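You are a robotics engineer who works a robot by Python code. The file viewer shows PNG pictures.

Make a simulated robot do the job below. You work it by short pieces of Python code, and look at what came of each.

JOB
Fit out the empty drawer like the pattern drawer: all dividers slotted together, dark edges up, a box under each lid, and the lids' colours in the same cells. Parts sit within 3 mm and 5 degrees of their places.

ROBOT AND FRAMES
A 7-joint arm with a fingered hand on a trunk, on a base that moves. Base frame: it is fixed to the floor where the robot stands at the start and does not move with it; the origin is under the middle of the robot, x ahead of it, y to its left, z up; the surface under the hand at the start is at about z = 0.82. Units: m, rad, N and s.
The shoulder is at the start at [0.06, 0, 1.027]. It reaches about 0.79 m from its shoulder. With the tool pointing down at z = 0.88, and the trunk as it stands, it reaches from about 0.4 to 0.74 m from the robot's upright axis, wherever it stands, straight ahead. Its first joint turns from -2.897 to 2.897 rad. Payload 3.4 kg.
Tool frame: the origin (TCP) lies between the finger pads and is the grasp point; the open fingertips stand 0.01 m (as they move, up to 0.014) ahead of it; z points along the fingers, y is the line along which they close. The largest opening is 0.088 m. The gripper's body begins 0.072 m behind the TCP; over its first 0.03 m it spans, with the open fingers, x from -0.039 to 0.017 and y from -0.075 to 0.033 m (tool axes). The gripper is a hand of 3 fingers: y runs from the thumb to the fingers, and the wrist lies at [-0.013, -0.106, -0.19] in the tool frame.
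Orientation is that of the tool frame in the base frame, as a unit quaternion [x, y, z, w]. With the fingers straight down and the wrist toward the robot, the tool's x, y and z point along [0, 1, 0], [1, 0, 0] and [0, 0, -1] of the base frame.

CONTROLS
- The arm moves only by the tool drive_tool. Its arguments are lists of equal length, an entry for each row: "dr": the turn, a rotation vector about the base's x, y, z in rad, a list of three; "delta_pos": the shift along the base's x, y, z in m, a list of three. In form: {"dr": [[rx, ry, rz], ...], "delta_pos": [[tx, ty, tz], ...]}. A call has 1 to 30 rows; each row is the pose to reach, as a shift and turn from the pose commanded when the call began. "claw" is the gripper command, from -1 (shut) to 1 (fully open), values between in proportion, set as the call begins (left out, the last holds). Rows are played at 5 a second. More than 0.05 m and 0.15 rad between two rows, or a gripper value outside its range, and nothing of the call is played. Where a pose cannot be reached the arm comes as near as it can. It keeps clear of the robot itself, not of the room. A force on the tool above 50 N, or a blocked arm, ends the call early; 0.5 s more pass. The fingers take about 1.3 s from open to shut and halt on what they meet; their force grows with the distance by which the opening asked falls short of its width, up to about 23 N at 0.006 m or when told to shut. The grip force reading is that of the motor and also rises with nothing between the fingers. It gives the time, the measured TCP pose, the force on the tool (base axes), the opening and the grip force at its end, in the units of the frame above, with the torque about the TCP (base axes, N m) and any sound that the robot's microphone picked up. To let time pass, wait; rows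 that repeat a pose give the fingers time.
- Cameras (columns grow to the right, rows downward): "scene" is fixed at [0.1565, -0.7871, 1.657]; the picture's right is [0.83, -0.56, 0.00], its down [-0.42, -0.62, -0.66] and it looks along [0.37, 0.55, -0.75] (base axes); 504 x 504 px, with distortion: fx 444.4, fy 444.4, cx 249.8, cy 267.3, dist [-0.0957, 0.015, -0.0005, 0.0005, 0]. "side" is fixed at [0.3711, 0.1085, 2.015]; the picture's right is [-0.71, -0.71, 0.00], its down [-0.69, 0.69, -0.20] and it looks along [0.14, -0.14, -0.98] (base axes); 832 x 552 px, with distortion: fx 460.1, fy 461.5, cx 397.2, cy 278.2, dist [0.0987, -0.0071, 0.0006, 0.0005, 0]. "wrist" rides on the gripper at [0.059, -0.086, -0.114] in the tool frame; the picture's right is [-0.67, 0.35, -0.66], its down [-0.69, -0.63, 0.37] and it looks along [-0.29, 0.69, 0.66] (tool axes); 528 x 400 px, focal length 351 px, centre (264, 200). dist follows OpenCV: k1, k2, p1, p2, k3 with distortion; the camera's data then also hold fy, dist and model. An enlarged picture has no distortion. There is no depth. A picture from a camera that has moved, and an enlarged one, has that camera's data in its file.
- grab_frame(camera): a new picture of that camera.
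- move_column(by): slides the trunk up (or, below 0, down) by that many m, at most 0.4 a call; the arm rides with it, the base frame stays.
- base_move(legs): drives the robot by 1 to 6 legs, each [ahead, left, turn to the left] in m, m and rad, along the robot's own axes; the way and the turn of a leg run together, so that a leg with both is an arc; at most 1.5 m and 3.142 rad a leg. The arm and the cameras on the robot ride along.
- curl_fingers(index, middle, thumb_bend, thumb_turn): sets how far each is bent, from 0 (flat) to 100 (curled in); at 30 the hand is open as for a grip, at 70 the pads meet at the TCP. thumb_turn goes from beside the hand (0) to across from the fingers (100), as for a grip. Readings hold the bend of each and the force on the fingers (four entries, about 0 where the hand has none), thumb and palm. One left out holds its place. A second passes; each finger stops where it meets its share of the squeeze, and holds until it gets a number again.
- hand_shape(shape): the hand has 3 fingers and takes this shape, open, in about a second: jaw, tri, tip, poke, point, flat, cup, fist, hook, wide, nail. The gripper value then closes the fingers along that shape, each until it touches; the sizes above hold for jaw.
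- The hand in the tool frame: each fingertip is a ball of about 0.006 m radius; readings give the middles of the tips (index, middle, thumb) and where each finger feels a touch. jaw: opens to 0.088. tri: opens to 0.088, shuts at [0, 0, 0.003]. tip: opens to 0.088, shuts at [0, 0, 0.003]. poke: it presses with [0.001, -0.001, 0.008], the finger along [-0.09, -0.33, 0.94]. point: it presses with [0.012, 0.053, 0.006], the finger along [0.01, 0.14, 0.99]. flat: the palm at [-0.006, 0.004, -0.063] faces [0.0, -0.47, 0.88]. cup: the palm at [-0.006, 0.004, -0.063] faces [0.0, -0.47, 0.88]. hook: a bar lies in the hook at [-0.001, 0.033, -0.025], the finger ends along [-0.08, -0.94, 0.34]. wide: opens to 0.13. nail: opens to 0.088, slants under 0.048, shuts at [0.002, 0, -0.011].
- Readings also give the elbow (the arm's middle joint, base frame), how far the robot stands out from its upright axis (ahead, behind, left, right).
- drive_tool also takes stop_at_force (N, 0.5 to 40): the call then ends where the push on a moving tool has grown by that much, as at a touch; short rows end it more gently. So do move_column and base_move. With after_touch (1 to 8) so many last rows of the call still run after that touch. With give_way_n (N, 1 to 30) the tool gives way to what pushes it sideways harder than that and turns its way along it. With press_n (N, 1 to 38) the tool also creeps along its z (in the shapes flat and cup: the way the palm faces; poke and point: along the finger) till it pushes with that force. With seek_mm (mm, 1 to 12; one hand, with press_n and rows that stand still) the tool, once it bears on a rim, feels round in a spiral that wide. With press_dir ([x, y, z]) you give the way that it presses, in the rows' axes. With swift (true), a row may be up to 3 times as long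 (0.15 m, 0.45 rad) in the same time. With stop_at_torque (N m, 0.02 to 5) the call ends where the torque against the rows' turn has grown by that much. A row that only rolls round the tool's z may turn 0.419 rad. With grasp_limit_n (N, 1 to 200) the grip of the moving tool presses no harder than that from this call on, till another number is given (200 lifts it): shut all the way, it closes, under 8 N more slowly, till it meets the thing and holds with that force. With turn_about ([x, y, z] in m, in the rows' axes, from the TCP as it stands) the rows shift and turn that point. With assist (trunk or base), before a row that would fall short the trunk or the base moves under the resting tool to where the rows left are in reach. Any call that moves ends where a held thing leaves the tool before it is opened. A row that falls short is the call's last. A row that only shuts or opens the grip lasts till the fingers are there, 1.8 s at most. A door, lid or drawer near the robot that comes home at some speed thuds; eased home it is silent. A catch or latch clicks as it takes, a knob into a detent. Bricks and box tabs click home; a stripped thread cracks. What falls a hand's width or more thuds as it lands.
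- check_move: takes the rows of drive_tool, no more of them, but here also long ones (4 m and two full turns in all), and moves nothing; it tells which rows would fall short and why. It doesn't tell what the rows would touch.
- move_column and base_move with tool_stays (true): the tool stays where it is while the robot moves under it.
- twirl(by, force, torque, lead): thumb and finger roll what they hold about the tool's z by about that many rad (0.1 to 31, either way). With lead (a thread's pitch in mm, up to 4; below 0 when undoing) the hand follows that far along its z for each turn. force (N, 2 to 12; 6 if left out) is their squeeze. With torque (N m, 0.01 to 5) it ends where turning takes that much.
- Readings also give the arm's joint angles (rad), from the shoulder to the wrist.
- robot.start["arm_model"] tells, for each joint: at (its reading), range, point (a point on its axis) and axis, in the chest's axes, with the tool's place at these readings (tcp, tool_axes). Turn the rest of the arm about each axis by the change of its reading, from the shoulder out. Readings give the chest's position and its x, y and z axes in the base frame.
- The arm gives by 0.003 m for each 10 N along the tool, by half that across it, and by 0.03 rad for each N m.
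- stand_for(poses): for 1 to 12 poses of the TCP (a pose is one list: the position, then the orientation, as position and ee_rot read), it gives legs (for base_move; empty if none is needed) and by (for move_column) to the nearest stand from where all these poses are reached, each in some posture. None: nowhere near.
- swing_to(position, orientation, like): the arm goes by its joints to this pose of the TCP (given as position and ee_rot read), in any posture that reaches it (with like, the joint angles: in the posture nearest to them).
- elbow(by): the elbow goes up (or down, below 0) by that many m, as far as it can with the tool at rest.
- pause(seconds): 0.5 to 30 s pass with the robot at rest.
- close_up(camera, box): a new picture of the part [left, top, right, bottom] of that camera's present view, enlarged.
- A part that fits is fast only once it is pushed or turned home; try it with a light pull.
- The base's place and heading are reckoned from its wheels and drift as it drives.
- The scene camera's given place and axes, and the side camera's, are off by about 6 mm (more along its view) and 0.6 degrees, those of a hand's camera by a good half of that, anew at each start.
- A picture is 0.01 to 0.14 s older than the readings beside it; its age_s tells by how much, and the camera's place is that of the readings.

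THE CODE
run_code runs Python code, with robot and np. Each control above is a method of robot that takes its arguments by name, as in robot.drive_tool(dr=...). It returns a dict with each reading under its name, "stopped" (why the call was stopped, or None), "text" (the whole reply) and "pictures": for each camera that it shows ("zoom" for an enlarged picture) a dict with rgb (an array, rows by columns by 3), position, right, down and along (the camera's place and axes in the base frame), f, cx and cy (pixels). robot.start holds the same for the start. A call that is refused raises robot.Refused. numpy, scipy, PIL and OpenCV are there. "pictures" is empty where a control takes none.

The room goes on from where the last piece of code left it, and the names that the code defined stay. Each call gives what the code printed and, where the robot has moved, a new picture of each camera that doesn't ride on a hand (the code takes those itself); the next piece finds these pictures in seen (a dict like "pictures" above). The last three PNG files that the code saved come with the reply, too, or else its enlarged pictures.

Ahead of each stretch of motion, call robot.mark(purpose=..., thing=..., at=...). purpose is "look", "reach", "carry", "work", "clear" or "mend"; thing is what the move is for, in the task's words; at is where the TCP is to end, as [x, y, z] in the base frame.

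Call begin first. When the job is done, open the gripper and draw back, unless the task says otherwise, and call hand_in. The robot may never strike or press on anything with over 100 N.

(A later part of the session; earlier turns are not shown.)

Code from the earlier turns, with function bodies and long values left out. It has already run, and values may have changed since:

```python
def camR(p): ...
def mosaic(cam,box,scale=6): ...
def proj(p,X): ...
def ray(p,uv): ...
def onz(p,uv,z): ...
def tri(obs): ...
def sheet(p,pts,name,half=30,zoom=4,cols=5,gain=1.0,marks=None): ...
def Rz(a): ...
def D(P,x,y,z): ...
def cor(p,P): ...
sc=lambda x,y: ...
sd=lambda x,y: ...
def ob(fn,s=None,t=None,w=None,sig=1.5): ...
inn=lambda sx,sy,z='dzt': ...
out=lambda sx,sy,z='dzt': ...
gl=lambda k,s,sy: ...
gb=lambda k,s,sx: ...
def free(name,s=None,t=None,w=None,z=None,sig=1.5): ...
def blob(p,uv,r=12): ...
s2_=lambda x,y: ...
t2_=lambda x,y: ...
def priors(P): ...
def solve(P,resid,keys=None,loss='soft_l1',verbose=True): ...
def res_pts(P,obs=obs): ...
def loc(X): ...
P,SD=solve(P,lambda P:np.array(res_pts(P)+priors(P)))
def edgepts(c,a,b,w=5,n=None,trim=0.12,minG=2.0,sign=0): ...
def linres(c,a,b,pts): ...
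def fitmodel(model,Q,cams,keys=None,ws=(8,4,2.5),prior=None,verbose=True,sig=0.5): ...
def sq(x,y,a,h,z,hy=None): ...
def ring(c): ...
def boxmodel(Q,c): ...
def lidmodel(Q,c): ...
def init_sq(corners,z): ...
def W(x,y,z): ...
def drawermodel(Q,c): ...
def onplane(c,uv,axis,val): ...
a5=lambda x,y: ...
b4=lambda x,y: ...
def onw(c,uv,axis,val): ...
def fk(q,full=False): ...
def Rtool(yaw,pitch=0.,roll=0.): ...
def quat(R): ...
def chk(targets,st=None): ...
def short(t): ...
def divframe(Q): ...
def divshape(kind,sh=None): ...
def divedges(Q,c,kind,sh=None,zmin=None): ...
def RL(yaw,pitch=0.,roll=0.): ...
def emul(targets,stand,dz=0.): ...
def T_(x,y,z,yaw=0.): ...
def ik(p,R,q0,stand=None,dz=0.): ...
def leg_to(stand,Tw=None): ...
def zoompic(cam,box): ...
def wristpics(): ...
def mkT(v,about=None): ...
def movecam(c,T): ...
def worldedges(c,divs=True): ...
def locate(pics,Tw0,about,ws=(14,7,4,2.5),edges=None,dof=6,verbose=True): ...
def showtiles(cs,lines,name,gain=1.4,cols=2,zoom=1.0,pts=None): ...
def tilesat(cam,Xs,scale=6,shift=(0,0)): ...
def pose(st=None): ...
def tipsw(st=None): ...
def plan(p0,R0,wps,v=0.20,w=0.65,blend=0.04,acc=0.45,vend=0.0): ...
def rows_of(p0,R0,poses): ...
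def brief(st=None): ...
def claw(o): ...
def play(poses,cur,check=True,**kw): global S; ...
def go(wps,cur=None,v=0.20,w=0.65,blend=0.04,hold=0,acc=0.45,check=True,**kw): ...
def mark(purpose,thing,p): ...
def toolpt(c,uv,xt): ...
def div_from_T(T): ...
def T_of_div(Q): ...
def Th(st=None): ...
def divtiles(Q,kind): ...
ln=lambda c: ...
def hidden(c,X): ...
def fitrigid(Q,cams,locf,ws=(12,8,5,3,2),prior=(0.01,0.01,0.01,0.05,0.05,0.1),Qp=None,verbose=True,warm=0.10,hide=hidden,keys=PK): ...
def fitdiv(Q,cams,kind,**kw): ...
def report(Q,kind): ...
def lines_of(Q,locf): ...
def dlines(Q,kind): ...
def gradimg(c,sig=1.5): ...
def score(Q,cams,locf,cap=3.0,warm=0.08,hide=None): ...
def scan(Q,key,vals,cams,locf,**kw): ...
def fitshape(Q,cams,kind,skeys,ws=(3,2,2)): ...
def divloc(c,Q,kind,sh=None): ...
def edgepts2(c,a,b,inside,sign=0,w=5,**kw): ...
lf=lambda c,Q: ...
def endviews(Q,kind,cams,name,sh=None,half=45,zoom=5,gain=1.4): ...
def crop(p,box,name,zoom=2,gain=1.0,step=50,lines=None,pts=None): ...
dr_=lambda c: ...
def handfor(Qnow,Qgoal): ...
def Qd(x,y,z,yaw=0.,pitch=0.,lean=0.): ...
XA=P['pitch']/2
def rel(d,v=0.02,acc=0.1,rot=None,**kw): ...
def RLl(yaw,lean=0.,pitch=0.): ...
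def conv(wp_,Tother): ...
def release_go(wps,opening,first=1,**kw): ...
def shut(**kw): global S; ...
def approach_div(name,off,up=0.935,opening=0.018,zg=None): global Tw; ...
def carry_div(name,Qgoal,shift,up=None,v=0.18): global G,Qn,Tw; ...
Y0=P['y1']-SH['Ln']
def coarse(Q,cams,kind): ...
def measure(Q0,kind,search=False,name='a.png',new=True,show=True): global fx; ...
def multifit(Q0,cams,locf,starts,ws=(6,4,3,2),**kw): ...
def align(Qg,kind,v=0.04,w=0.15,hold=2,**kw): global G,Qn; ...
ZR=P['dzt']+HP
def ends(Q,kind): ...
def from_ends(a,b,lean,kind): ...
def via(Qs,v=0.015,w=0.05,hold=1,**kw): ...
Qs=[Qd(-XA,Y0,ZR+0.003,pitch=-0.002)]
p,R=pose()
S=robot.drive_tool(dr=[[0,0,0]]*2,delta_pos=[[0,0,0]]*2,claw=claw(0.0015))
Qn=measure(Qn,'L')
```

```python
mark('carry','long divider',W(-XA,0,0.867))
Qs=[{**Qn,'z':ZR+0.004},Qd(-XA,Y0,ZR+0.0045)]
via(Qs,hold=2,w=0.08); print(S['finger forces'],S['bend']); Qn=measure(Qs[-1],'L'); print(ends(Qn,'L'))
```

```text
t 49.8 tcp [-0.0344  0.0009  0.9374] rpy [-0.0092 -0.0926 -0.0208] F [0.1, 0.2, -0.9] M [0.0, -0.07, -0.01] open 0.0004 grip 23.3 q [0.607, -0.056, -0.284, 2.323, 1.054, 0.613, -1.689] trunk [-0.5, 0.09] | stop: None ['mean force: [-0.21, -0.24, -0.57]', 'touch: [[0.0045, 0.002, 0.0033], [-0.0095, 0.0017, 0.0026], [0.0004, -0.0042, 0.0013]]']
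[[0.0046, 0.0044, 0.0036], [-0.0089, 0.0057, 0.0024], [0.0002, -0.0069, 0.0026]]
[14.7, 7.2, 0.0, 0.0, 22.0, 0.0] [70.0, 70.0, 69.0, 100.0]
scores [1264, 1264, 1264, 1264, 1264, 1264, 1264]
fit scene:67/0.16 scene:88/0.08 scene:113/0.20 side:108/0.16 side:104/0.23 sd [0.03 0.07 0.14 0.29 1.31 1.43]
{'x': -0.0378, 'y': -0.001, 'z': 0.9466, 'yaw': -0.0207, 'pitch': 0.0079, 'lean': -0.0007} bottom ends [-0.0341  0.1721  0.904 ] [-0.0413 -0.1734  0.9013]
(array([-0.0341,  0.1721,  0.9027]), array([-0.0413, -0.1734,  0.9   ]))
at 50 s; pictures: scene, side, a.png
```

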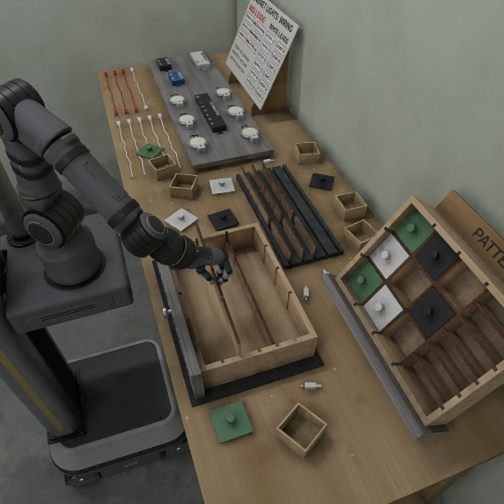

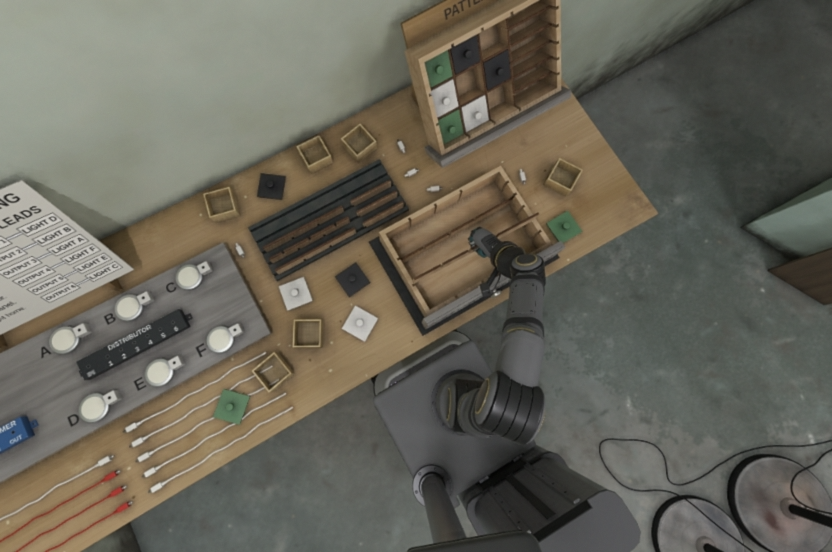

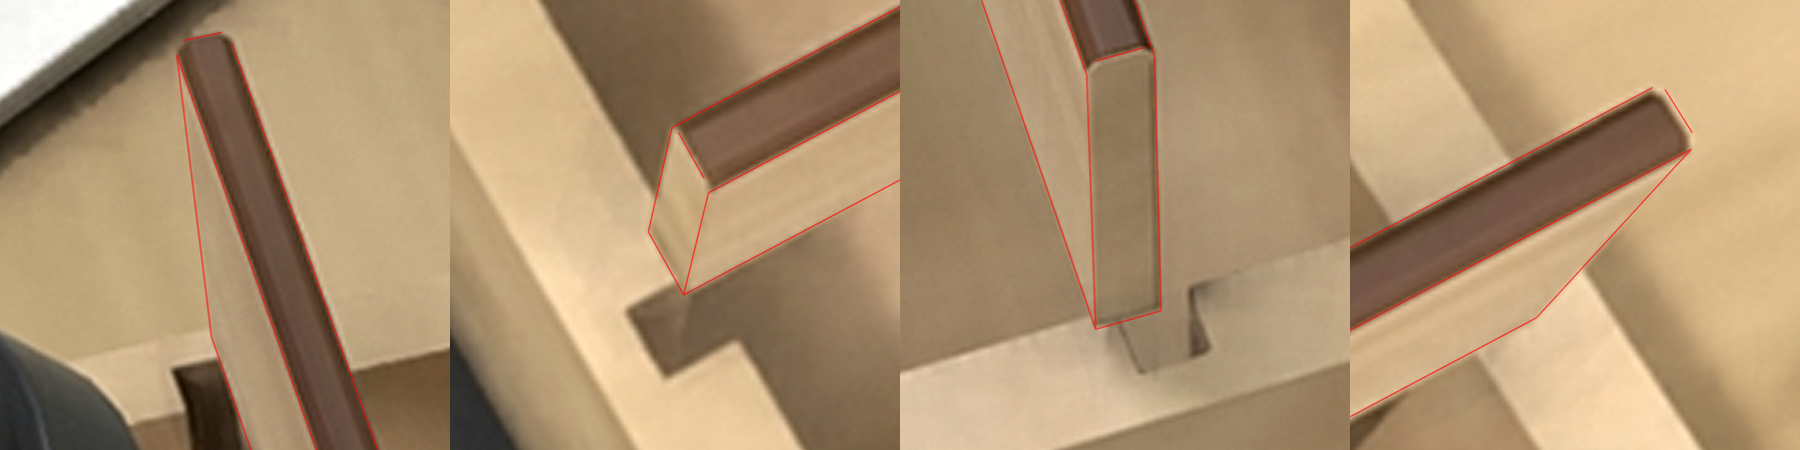

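```python
Qs=[Qd(-XA,Y0,ZR+0.0022,pitch=0.002)]
via(Qs,hold=2); print(S['finger forces'],S['bend']); Qn=measure(Qs[-1],'L'); print(ends(Qn,'L'))
```

```text
t 51.1 tcp [-0.0368  0.0008  0.9346] rpy [-0.0104 -0.0898 -0.0024] F [0.0, 0.5, -0.4] M [0.0, 0.0, 0.0] open 0.0004 grip 22.9 q [0.609, -0.049, -0.29, 2.327, 1.068, 0.623, -1.723] trunk [-0.5, 0.09] | stop: None ['mean force: [-0.2, 0.03, -0.41]', 'touch: [[0.006, 0.0019, 0.0028], [-0.0089, 0.0025, 0.0036], [0.0003, -0.0032, 0.0025]]']
[[0.0046, 0.0044, 0.0036], [-0.0089, 0.0057, 0.0024], [0.0002, -0.0069, 0.0026]]
[14.8, 7.2, 0.1, 0.1, 21.9, 0.0] [70.0, 70.0, 69.0, 100.0]
scores [1266, 1266, 1266, 1266, 1266, 1266, 1266]
fit scene:66/0.15 scene:88/0.11 scene:115/0.17 side:109/0.19 side:106/0.22 sd [0.04 0.07 0.14 0.3  1.45 1.41]
{'x': -0.0389, 'y': -0.0, 'z': 0.9439, 'yaw': -0.0049, 'pitch': 0.0062, 'lean': -0.0017} bottom ends [-0.0379  0.173   0.901 ] [-0.0396 -0.1726  0.8988]
(array([-0.0379,  0.173 ,  0.8997]), array([-0.0396, -0.1725,  0.8975]))
at 51 s; pictures: scene, side, a.png
```

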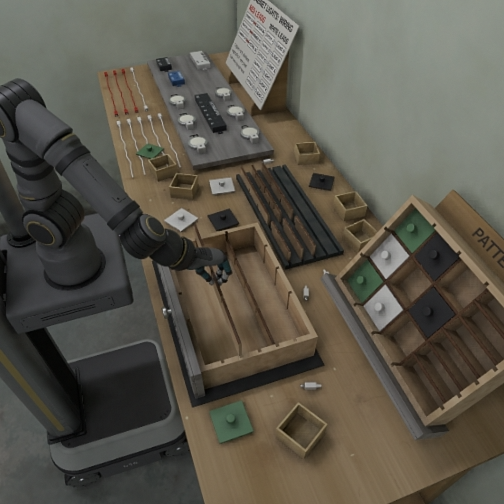

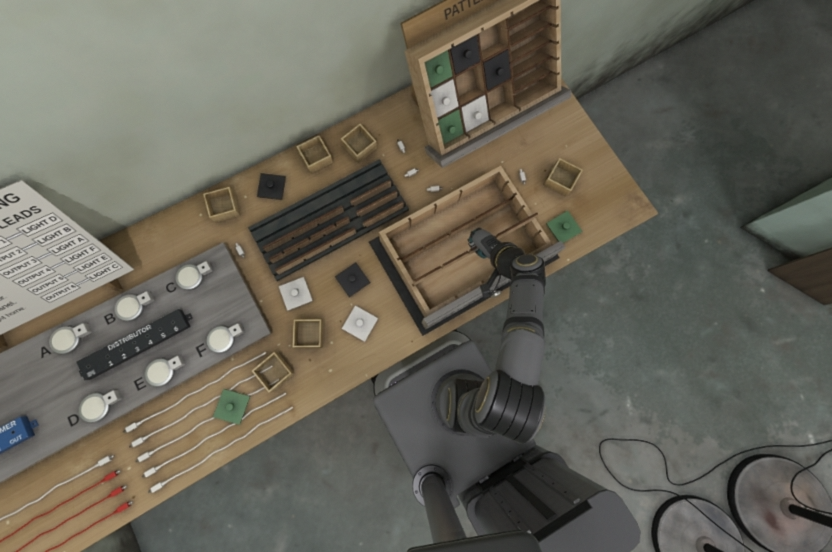

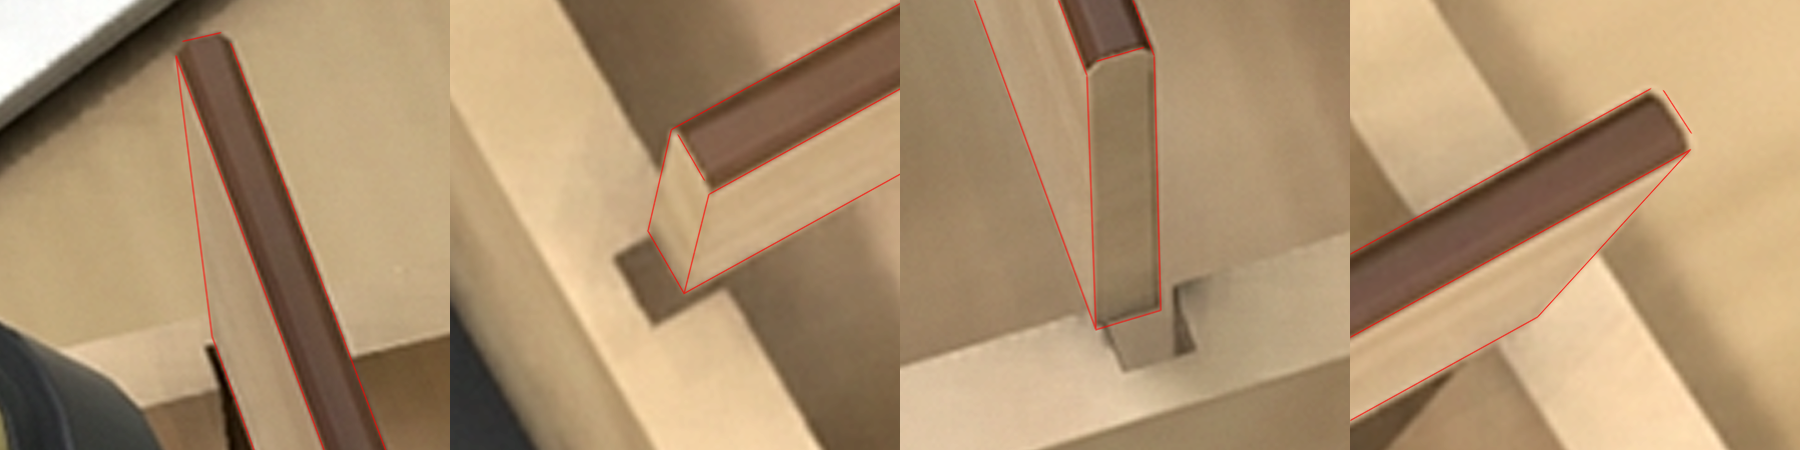

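```python
def enter(Qg,depth,kind,hold=1,**kw):
    global Qn
    cur=pose(); a=handfor(Qn,Qg); Q2={**Qg,'z':Qg['z']-depth}; b=handfor(Qn,Q2)
    ps=plan(cur[0],cur[1],[a],v=0.015,w=0.05,acc=0.1)+[a]+plan(a[0],a[1],[b],v=0.015,w=0.05,acc=0.06)+[b]*hold
    play(ps,cur,stop_at_force=3,**kw); Qn=measure(Q2,kind); print(ends(Qn,kind))
enter({**Qn,'x':-XA,'y':Y0,'yaw':0.,'z':Qn['z']+0.0002},0.008,'L')
```

```text
t 53.1 tcp [-0.0348  0.0023  0.9333] rpy [-0.0102 -0.0925  0.002 ] F [-0.4, 0.1, 1.0] M [-0.05, 0.01, 0.01] open 0.0001 grip 23.1 q [0.606, -0.037, -0.29, 2.321, 1.08, 0.625, -1.738] trunk [-0.5, 0.09] | stop: stopped in row 7: the force on the tool changed by as much as was asked; the commanded pose now lies on the row's line, as far along as the tool got ['touch: [[0.0049, 0.0021, 0.0032], [-0.0089, 0.002, 0.0027], [-0.0004, -0.0037, 0.0029]]', "stopped in row 7: the force on the tool changed by as much as was asked; the commanded pose now lies on the row's line, as far along as the tool got"]
scores [1274, 1274, 1274, 1274, 1274, 1274, 1274]
fit scene:71/0.20 scene:89/0.10 scene:113/0.17 side:109/0.20 side:107/0.24 sd [0.04 0.07 0.16 0.29 1.51 1.38]
{'x': -0.0369, 'y': 0.0003, 'z': 0.942, 'yaw': -0.018, 'pitch': -0.0015, 'lean': 0.0006} bottom ends [-0.0338  0.1731  0.8978] [-0.04   -0.1725  0.8983]
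(array([-0.0338,  0.173 ,  0.8965]), array([-0.04  , -0.1725,  0.897 ]))
at 53 s; pictures: scene, side, a.png
```

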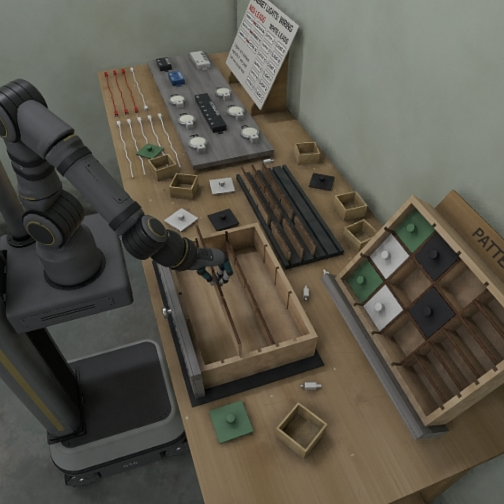

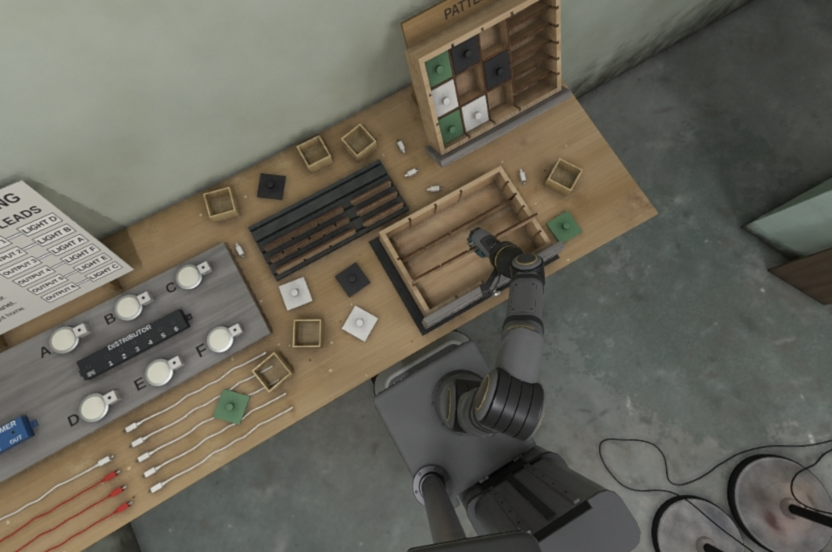

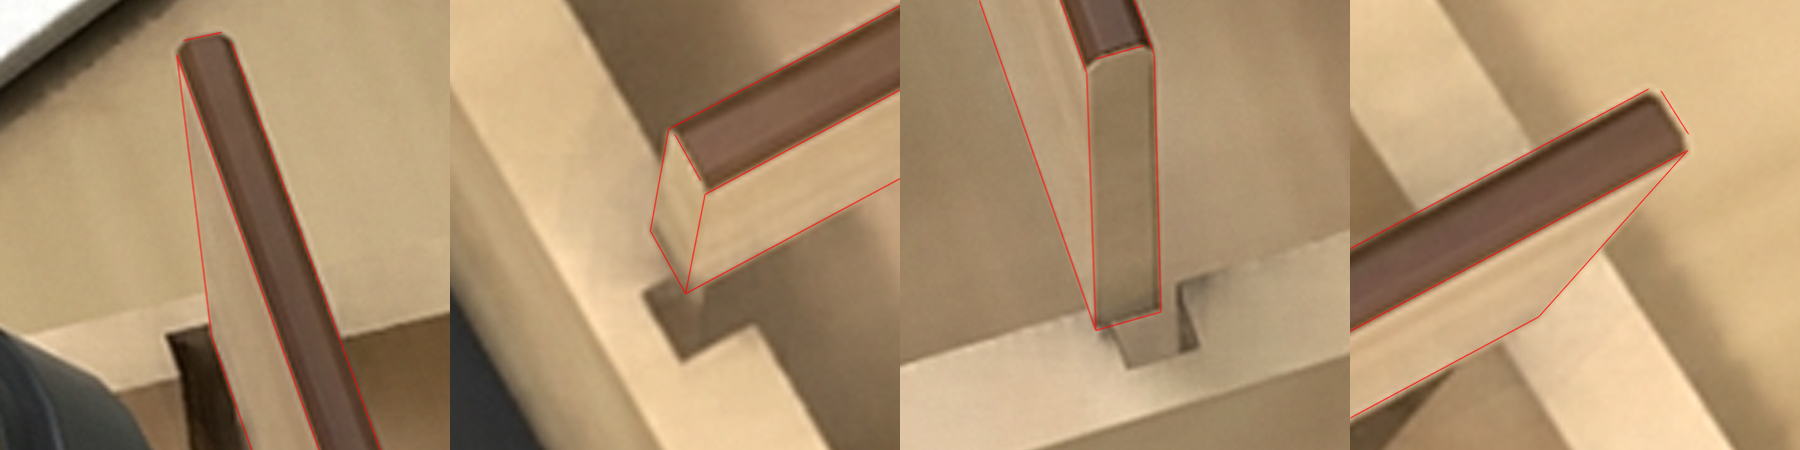

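```python
mark('mend','long divider',W(-XA,0,0.94))
Qs=[{**Qn,'z':Qn['z']+0.003},{**Qn,'x':-XA,'y':Y0,'z':ZR+0.0075,'pitch':-0.028}]
via(Qs,hold=2,w=0.08); Qn=measure({**Qs[-1],'yaw':0},'L'); print(ends(Qn,'L'))
```

```text
t 54.6 tcp [-0.0355  0.0004  0.9398] rpy [-0.0367 -0.0874  0.0061] F [0.5, -0.2, -0.5] M [-0.02, 0.01, -0.01] open 0.0001 grip 22.9 q [0.604, -0.07, -0.283, 2.325, 1.028, 0.609, -1.695] trunk [-0.5, 0.09] | stop: None ['mean force: [-0.03, -0.27, -0.3]', 'touch: [[0.0049, 0.0021, 0.0028], [-0.0096, 0.0021, 0.0024], [0.0, -0.0039, 0.0022]]']
[[0.0046, 0.0044, 0.0036], [-0.009, 0.0055, 0.0026], [0.0002, -0.0069, 0.0026]]
scores [1279, 1279, 1279, 1279, 1279, 1279, 1279]
fit scene:64/0.17 scene:87/0.08 scene:121/0.16 side:107/0.20 side:102/0.25 sd [0.04 0.07 0.15 0.29 1.43 1.39]
{'x': -0.0389, 'y': 0.0, 'z': 0.949, 'yaw': -0.0237, 'pitch': -0.0272, 'lean': -0.0072} bottom ends [-0.0345  0.1715  0.9003] [-0.0427 -0.1738  0.9097]
(array([-0.0345,  0.1715,  0.899 ]), array([-0.0427, -0.1739,  0.9084]))
at 55 s; pictures: scene, side, a.png
```

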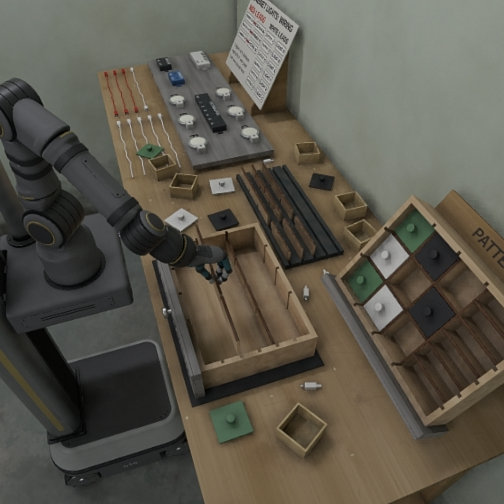

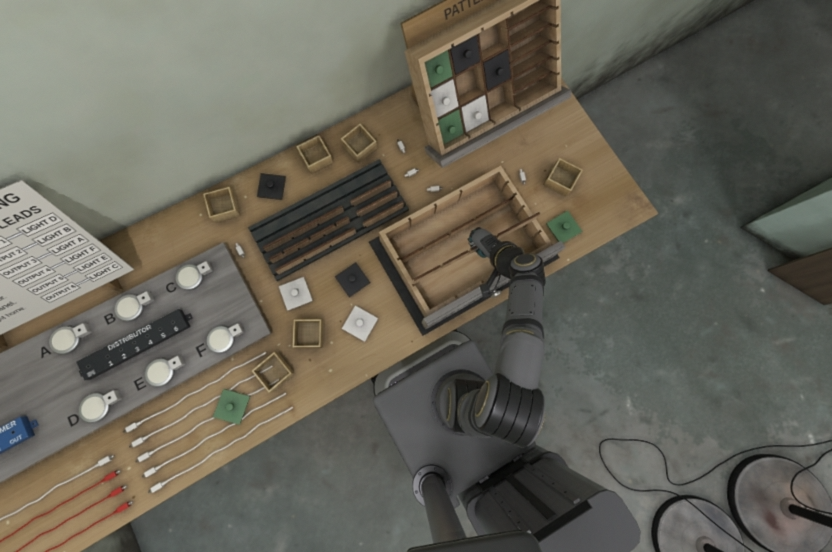

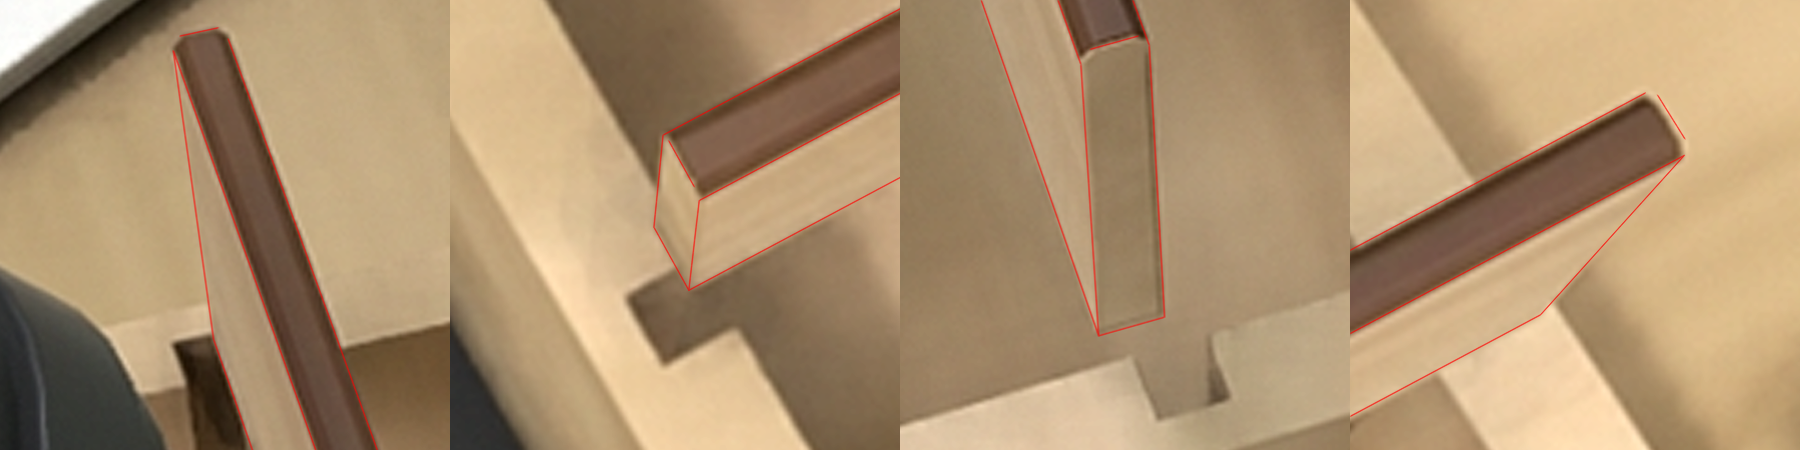

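```python
mark('carry','long divider',W(-XA,0,0.867))
a,b=ends(Qn,'L')
Qs=[from_ends([-XA,a[1]+0.0005,a[2]],[-0.0388,b[1]+0.0005,b[2]],-0.004,'L')]
via(Qs,hold=2,w=0.04); Qn=measure(Qs[-1],'L'); print(ends(Qn,'L'))
```

```text
t 56.1 tcp [-0.0357  0.0005  0.9401] rpy [-0.0335 -0.0851  0.0259] F [-0.2, 0.1, 0.4] M [-0.02, -0.05, -0.02] open 0.0002 grip 22.9 q [0.606, -0.065, -0.286, 2.32, 1.028, 0.627, -1.712] trunk [-0.5, 0.09] | stop: None ['mean force: [0.08, 0.01, -0.32]', 'touch: [[0.005, 0.0017, 0.0033], [-0.0091, 0.002, 0.0028], [0.0001, -0.0037, 0.0026]]']
[[0.0046, 0.0044, 0.0036], [-0.009, 0.0055, 0.0026], [0.0002, -0.0069, 0.0026]]
scores [1272, 1272, 1272, 1272, 1272, 1272, 1272]
fit scene:61/0.28 scene:89/0.11 scene:119/0.12 side:106/0.24 side:104/0.11 sd [0.04 0.07 0.15 0.3  1.48 1.38]
{'x': -0.0391, 'y': 0.0002, 'z': 0.9492, 'yaw': -0.0041, 'pitch': -0.0284, 'lean': -0.0076} bottom ends [-0.0381  0.1717  0.9004] [-0.0396 -0.1738  0.9102]
(array([-0.0381,  0.1716,  0.8991]), array([-0.0396, -0.1738,  0.9089]))
at 56 s; pictures: scene, side, a.png
```

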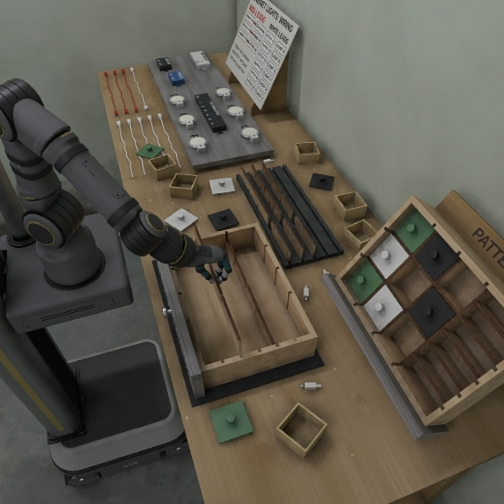

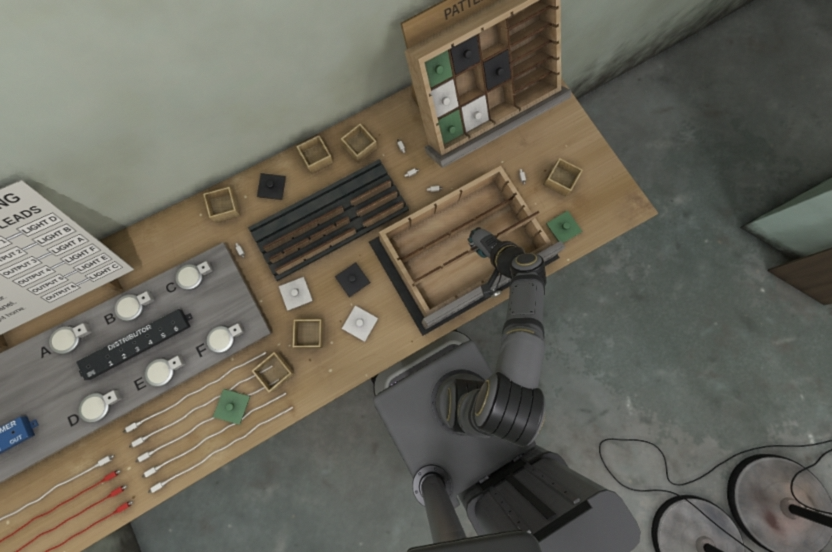

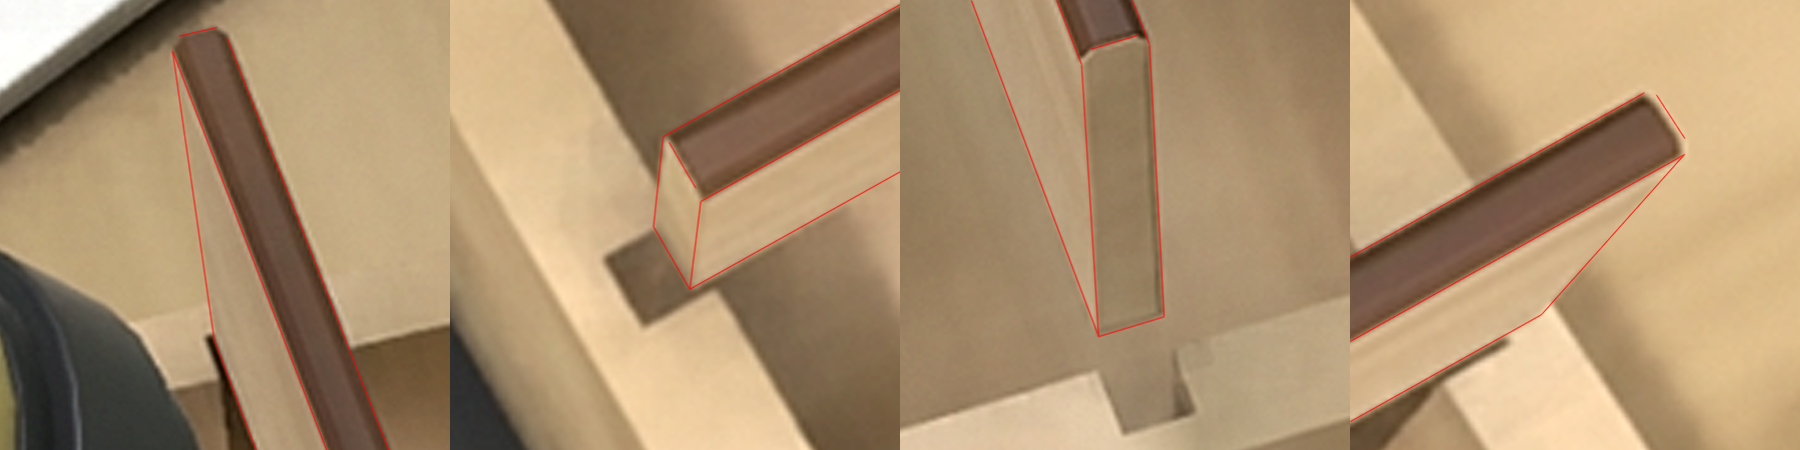

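```python
def first_in(kind,i,target,axis,gap=0.003):
    """lower end i straight into its groove, then bring the other end over its groove at 'gap' above the rim"""
    global Qn
    e=[x.copy() for x in ends(Qn,kind)]; j=1-i
    d1=e[i][2]-(P['dzt']-0.002); d2=e[j][2]-(P['dzt']+gap)
    e1=[x-[0,0,d1] for x in e]; e2=[x-[0,0,max(d2,d1)] for x in e]; e2[j][axis]=target; e2[i][axis]=target
    Qs=[from_ends(e1[0],e1[1],Qn['lean'],kind),from_ends(e2[0],e2[1],Qn['lean']*0.5,kind)]
    via(Qs,hold=2,v=0.012,stop_at_force=3); Qn=measure(Qs[-1],kind); print(ends(Qn,kind))
first_in('L',0,-XA,0)
```

```text
t 58.1 tcp [-0.0355  0.0018  0.9327] rpy [-0.0378 -0.0843  0.0245] F [-0.6, 0.9, 0.5] M [0.0, 0.02, 0.0] open 0.0 grip 23.3 q [0.6, -0.044, -0.29, 2.325, 1.066, 0.614, -1.754] trunk [-0.5, 0.09] | stop: stopped in row 7: the force on the tool changed by as much as was asked; the commanded pose now lies on the row's line, as far along as the tool got ['touch: [[0.0054, 0.0017, 0.0025], [-0.0078, 0.0016, 0.0037], [0.0003, -0.0037, 0.0023]]', "stopped in row 7: the force on the tool changed by as much as was asked; the commanded pose now lies on the row's line, as far along as the tool got"]
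[[0.0046, 0.0044, 0.0036], [-0.009, 0.0055, 0.0026], [0.0011, -0.0068, 0.0009]]
scores [1278, 1278, 1278, 1278, 1278, 1278, 1278]
fit scene:63/0.16 scene:87/0.07 scene:116/0.15 side:104/0.21 side:105/0.22 sd [0.04 0.08 0.15 0.27 1.52 1.4 ]
{'x': -0.0383, 'y': 0.0003, 'z': 0.942, 'yaw': -0.0344, 'pitch': -0.0009, 'lean': -0.0151} bottom ends [-0.0317  0.1729  0.8979] [-0.0435 -0.1725  0.8982]
(array([-0.0316,  0.1729,  0.8966]), array([-0.0435, -0.1725,  0.8969]))
at 58 s; pictures: scene, side, a.png
```

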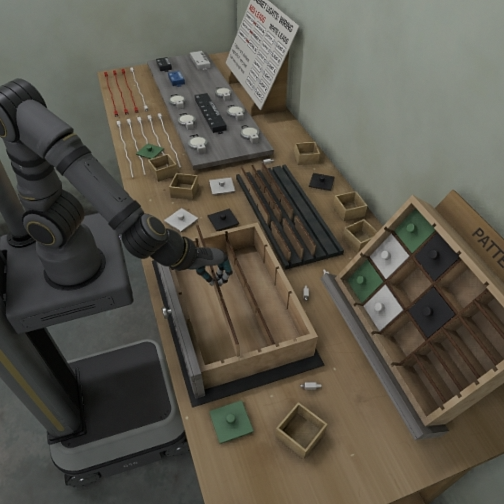

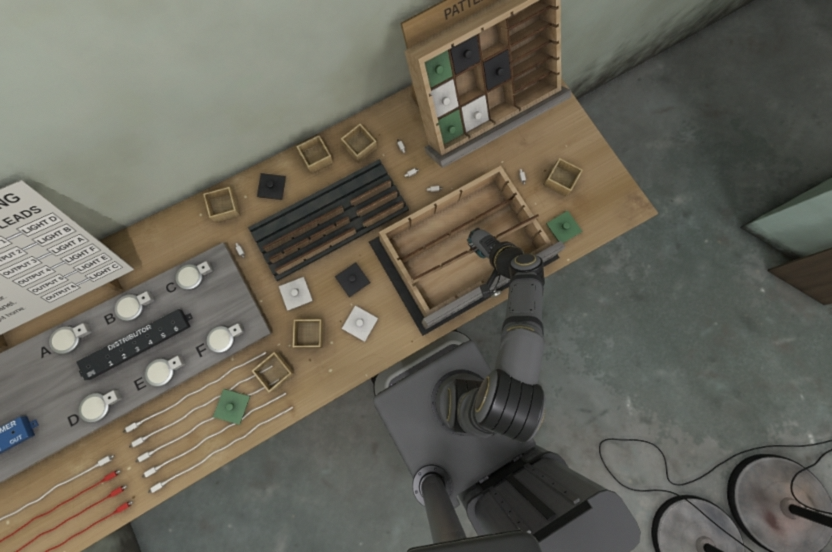

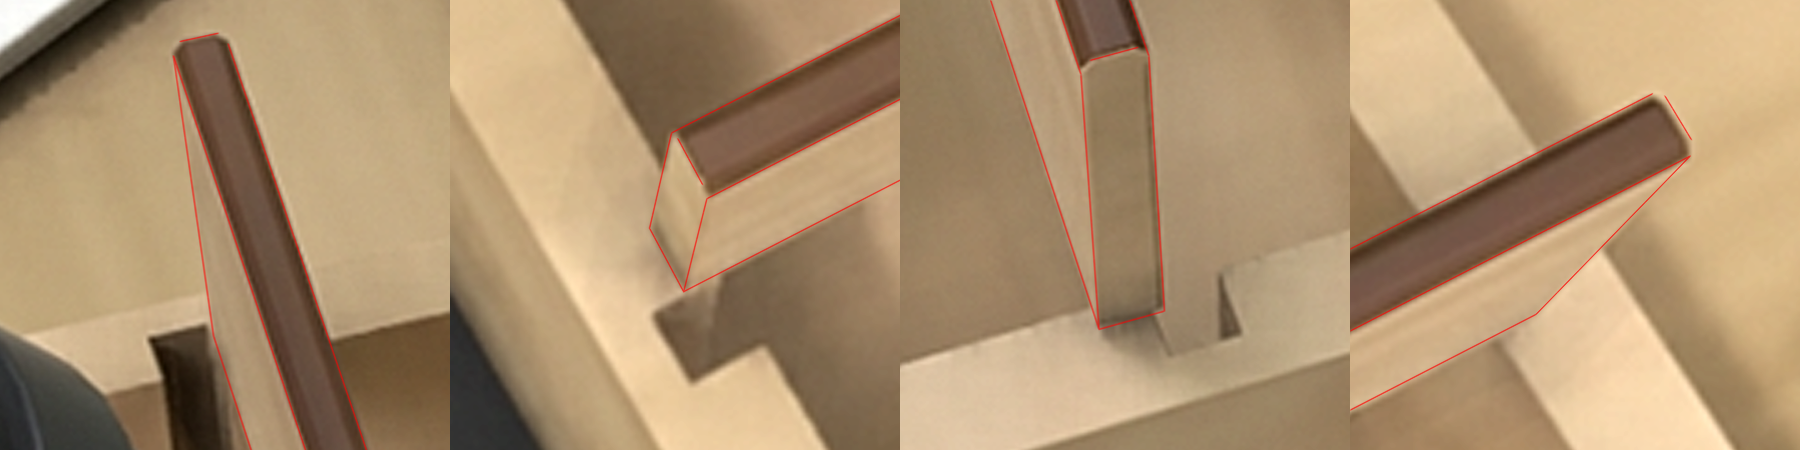

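```python
mark('mend','long divider',W(-0.041,0,0.932))
rel([-0.0055,0,-0.0009],v=0.005,acc=0.05,hold=2)
Qn=measure({**Qn,'x':Qn['x']-0.005,'yaw':-0.01,'z':Qn['z']-0.001,'pitch':-0.005},'L'); print(ends(Qn,'L'))
```

```text
t 59.7 tcp [-0.0409 -0.      0.9321] rpy [-0.0375 -0.0871  0.0246] F [0.9, 0.2, 2.5] M [0.03, -0.07, 0.05] open 0.0 grip 23.1 q [0.609, -0.058, -0.298, 2.34, 1.065, 0.621, -1.768] trunk [-0.5, 0.09] | stop: None ['mean force: [0.73, 0.19, 2.74]', 'touch: [[0.0057, 0.0027, 0.0033], [-0.0093, 0.0012, 0.0029], [0.0008, -0.0037, 0.002]]']
scores [1297, 1297, 1297, 1297, 1297, 1297, 1297]
fit scene:61/0.17 scene:86/0.12 scene:109/0.17 side:104/0.22 side:104/0.22 sd [0.04 0.09 0.15 0.26 1.48 1.4 ]
{'x': -0.045, 'y': 0.0001, 'z': 0.9419, 'yaw': -0.0295, 'pitch': -0.002, 'lean': -0.0781} bottom ends [-0.0364  0.1726  0.8977] [-0.0466 -0.1728  0.8984]
(array([-0.0363,  0.1726,  0.8964]), array([-0.0465, -0.1728,  0.8971]))
at 60 s; pictures: scene, side, a.png
```

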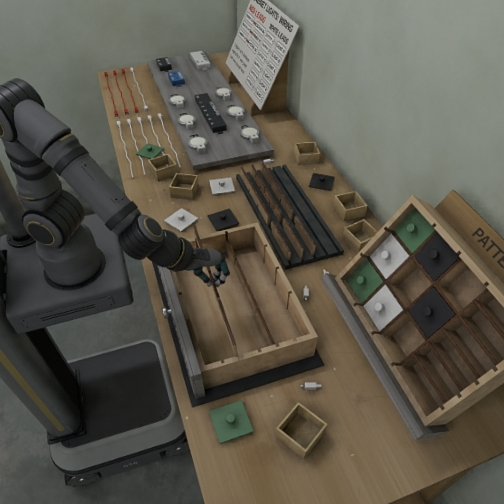

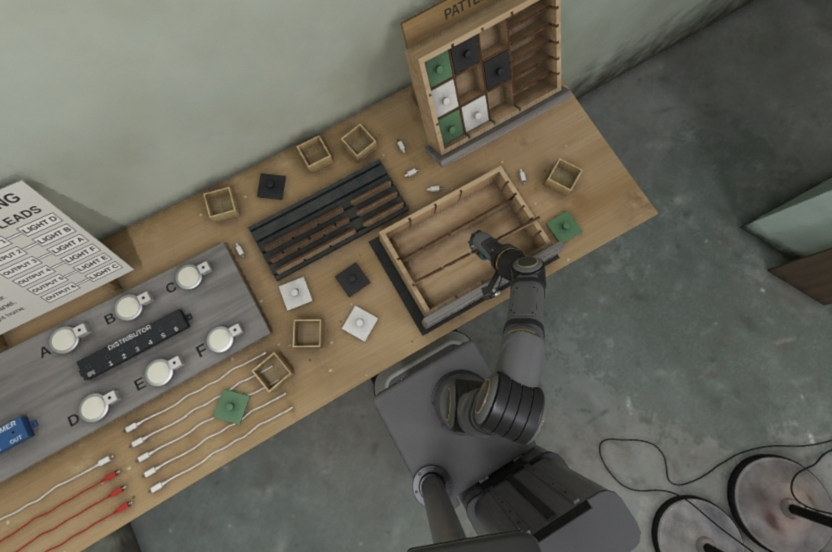

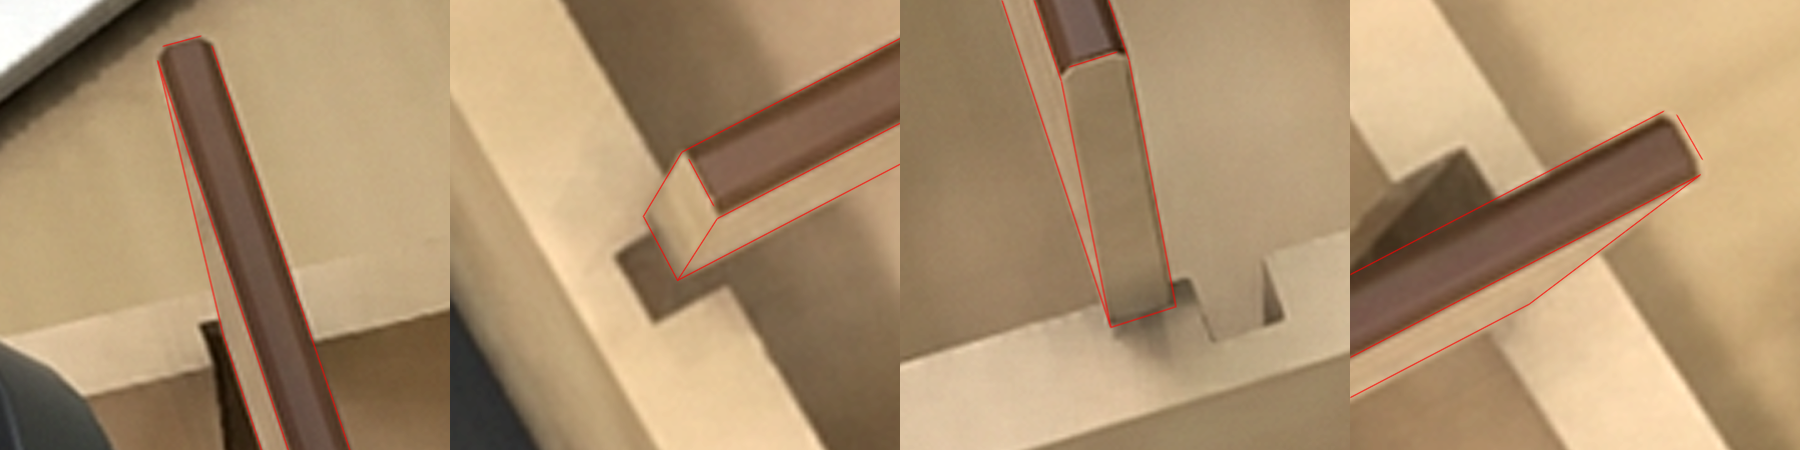

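```python
rel([-0.0026,0,0],v=0.004,acc=0.05,hold=2)
Qn=measure({**Qn,'x':Qn['x']-0.002,'z':Qn['z']-0.0007,'pitch':-0.005},'L'); print(ends(Qn,'L'))
```

```text
t 61.0 tcp [-0.0423  0.002   0.9302] rpy [-0.0378 -0.0843  0.0245] F [-0.6, -0.4, -0.4] M [0.0, 0.01, -0.01] open 0.0 grip 23.1 q [0.611, -0.063, -0.3, 2.349, 1.065, 0.621, -1.772] trunk [-0.5, 0.09] | stop: None ['mean force: [-0.31, -0.3, -0.86]', 'touch: [[0.0054, 0.0019, 0.0025], [-0.0099, 0.0021, 0.0032], [-0.0001, -0.0038, 0.0039]]']
scores [1278, 1278, 1278, 1278, 1278, 1278, 1278]
fit scene:62/0.15 scene:82/0.28 scene:104/0.09 side:101/0.25 side:101/0.25 sd [0.04 0.09 0.17 0.26 1.77 1.62]
{'x': -0.0472, 'y': 0.001, 'z': 0.9404, 'yaw': -0.0354, 'pitch': -0.0168, 'lean': -0.0694} bottom ends [-0.0379  0.1729  0.8936] [-0.0505 -0.1725  0.8994]
(array([-0.0378,  0.1728,  0.8923]), array([-0.0505, -0.1725,  0.8981]))
at 61 s; pictures: scene, side, a.png
```

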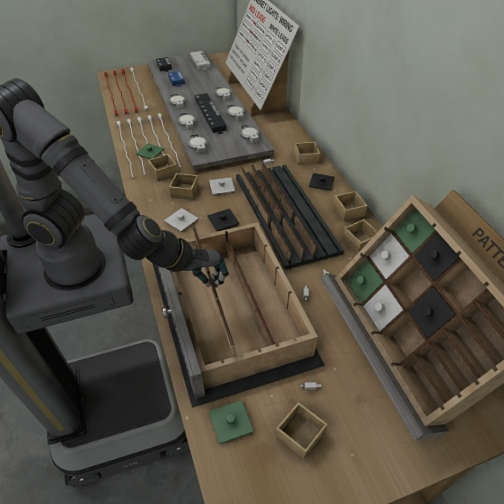

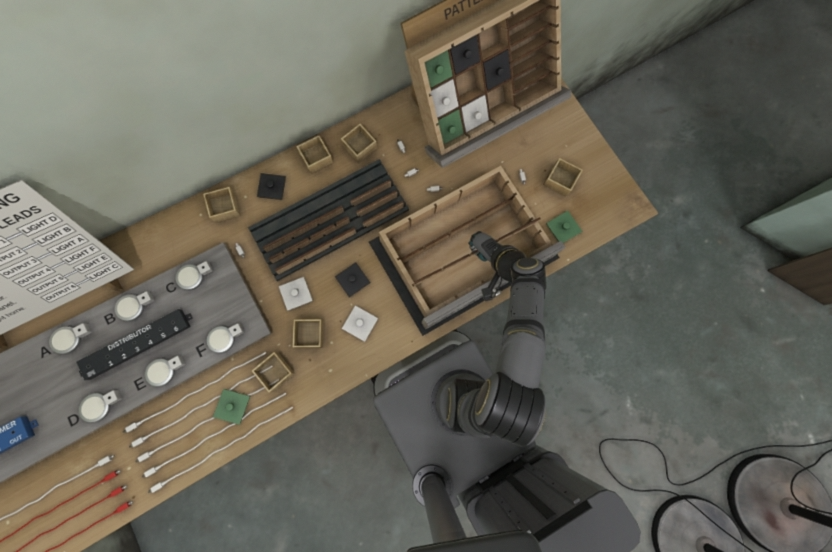

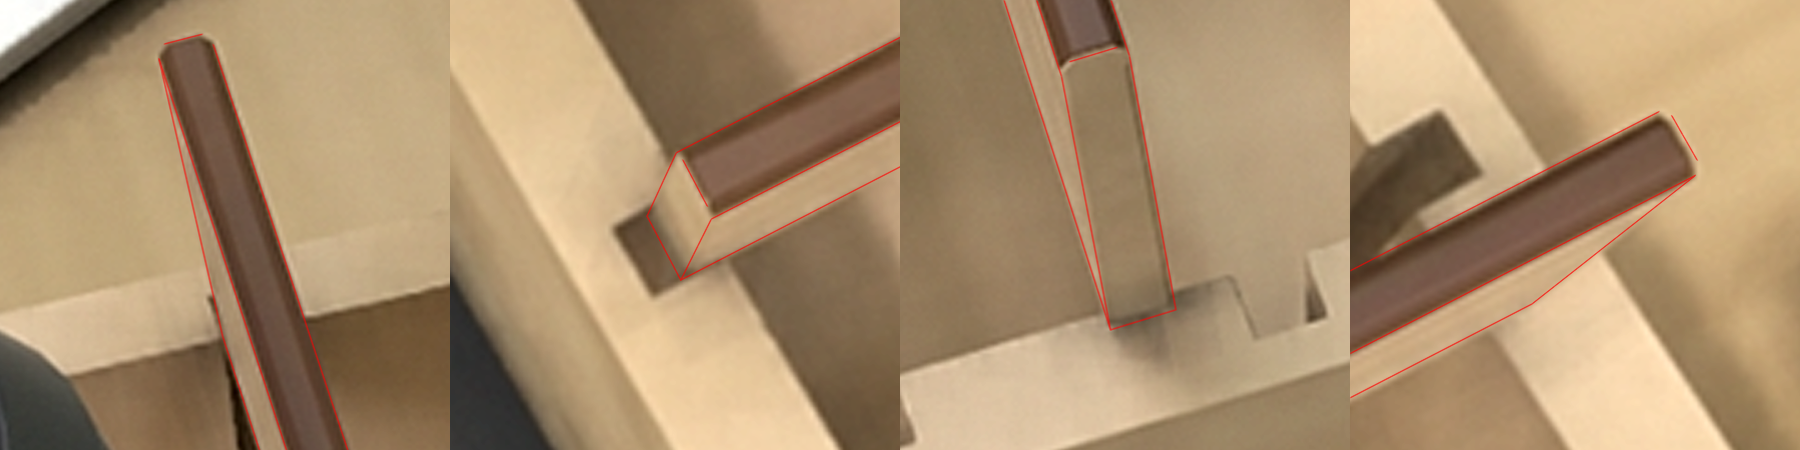

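```python
mark('carry','long divider',W(-XA,0,0.867))
zr=P['dzt']
a,b=ends(Qn,'L'); ya,yb=a[1]-0.0008,b[1]-0.0008
Q1=from_ends([-XA,ya,zr-0.0055],[-0.0420,yb,zr+0.001],0.,'L')
Q2=from_ends([-XA,ya,zr-0.0055],[-0.0410,yb,zr-0.002],0.,'L')
Q3=from_ends([-XA,ya,zr-0.0055],[-0.0345,yb,zr-0.005],0.,'L')
cur=pose(); h=[handfor(Qn,Q) for Q in (Q1,Q2,Q3)]
ps=plan(*cur,[h[0]],v=0.02,w=0.1,acc=0.1)+plan(*h[0],[h[1]],v=0.01,w=0.04,acc=0.1)+plan(*h[1],[h[2]],v=0.004,w=0.02,acc=0.05)+[h[2]]
play(ps,cur)
Qn=measure({**Q3,'yaw':0,'x':-XA},'L'); print(ends(Qn,'L'))
```

```text
t 64.0 tcp [-0.033   0.0002  0.9266] rpy [-0.015  -0.0155  0.0717] F [-1.0, 0.3, -1.0] M [0.01, 0.03, 0.0] open 0.0 grip 22.8 q [0.597, 0.012, -0.278, 2.253, 0.944, 0.661, -1.651] trunk [-0.5, 0.09] | stop: None ['touch: [[0.0053, 0.0017, 0.0028], [-0.0097, 0.0007, 0.0023], [0.0, -0.0048, 0.0028]]']
scores [1241, 1238, 1238, 1238, 1238, 1238, 1238]
fit scene:61/0.26 scene:87/0.18 scene:112/0.18 side:100/0.19 side:98/0.32 sd [0.04 0.07 0.15 0.35 1.58 1.58]
{'x': -0.0359, 'y': -0.0011, 'z': 0.9367, 'yaw': 0.0004, 'pitch': -0.0151, 'lean': 0.0439} bottom ends [-0.038   0.171   0.8902] [-0.0376 -0.1745  0.8954]
(array([-0.038 ,  0.171 ,  0.8889]), array([-0.0377, -0.1746,  0.8941]))
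at 64 s; pictures: scene, side, a.png
```

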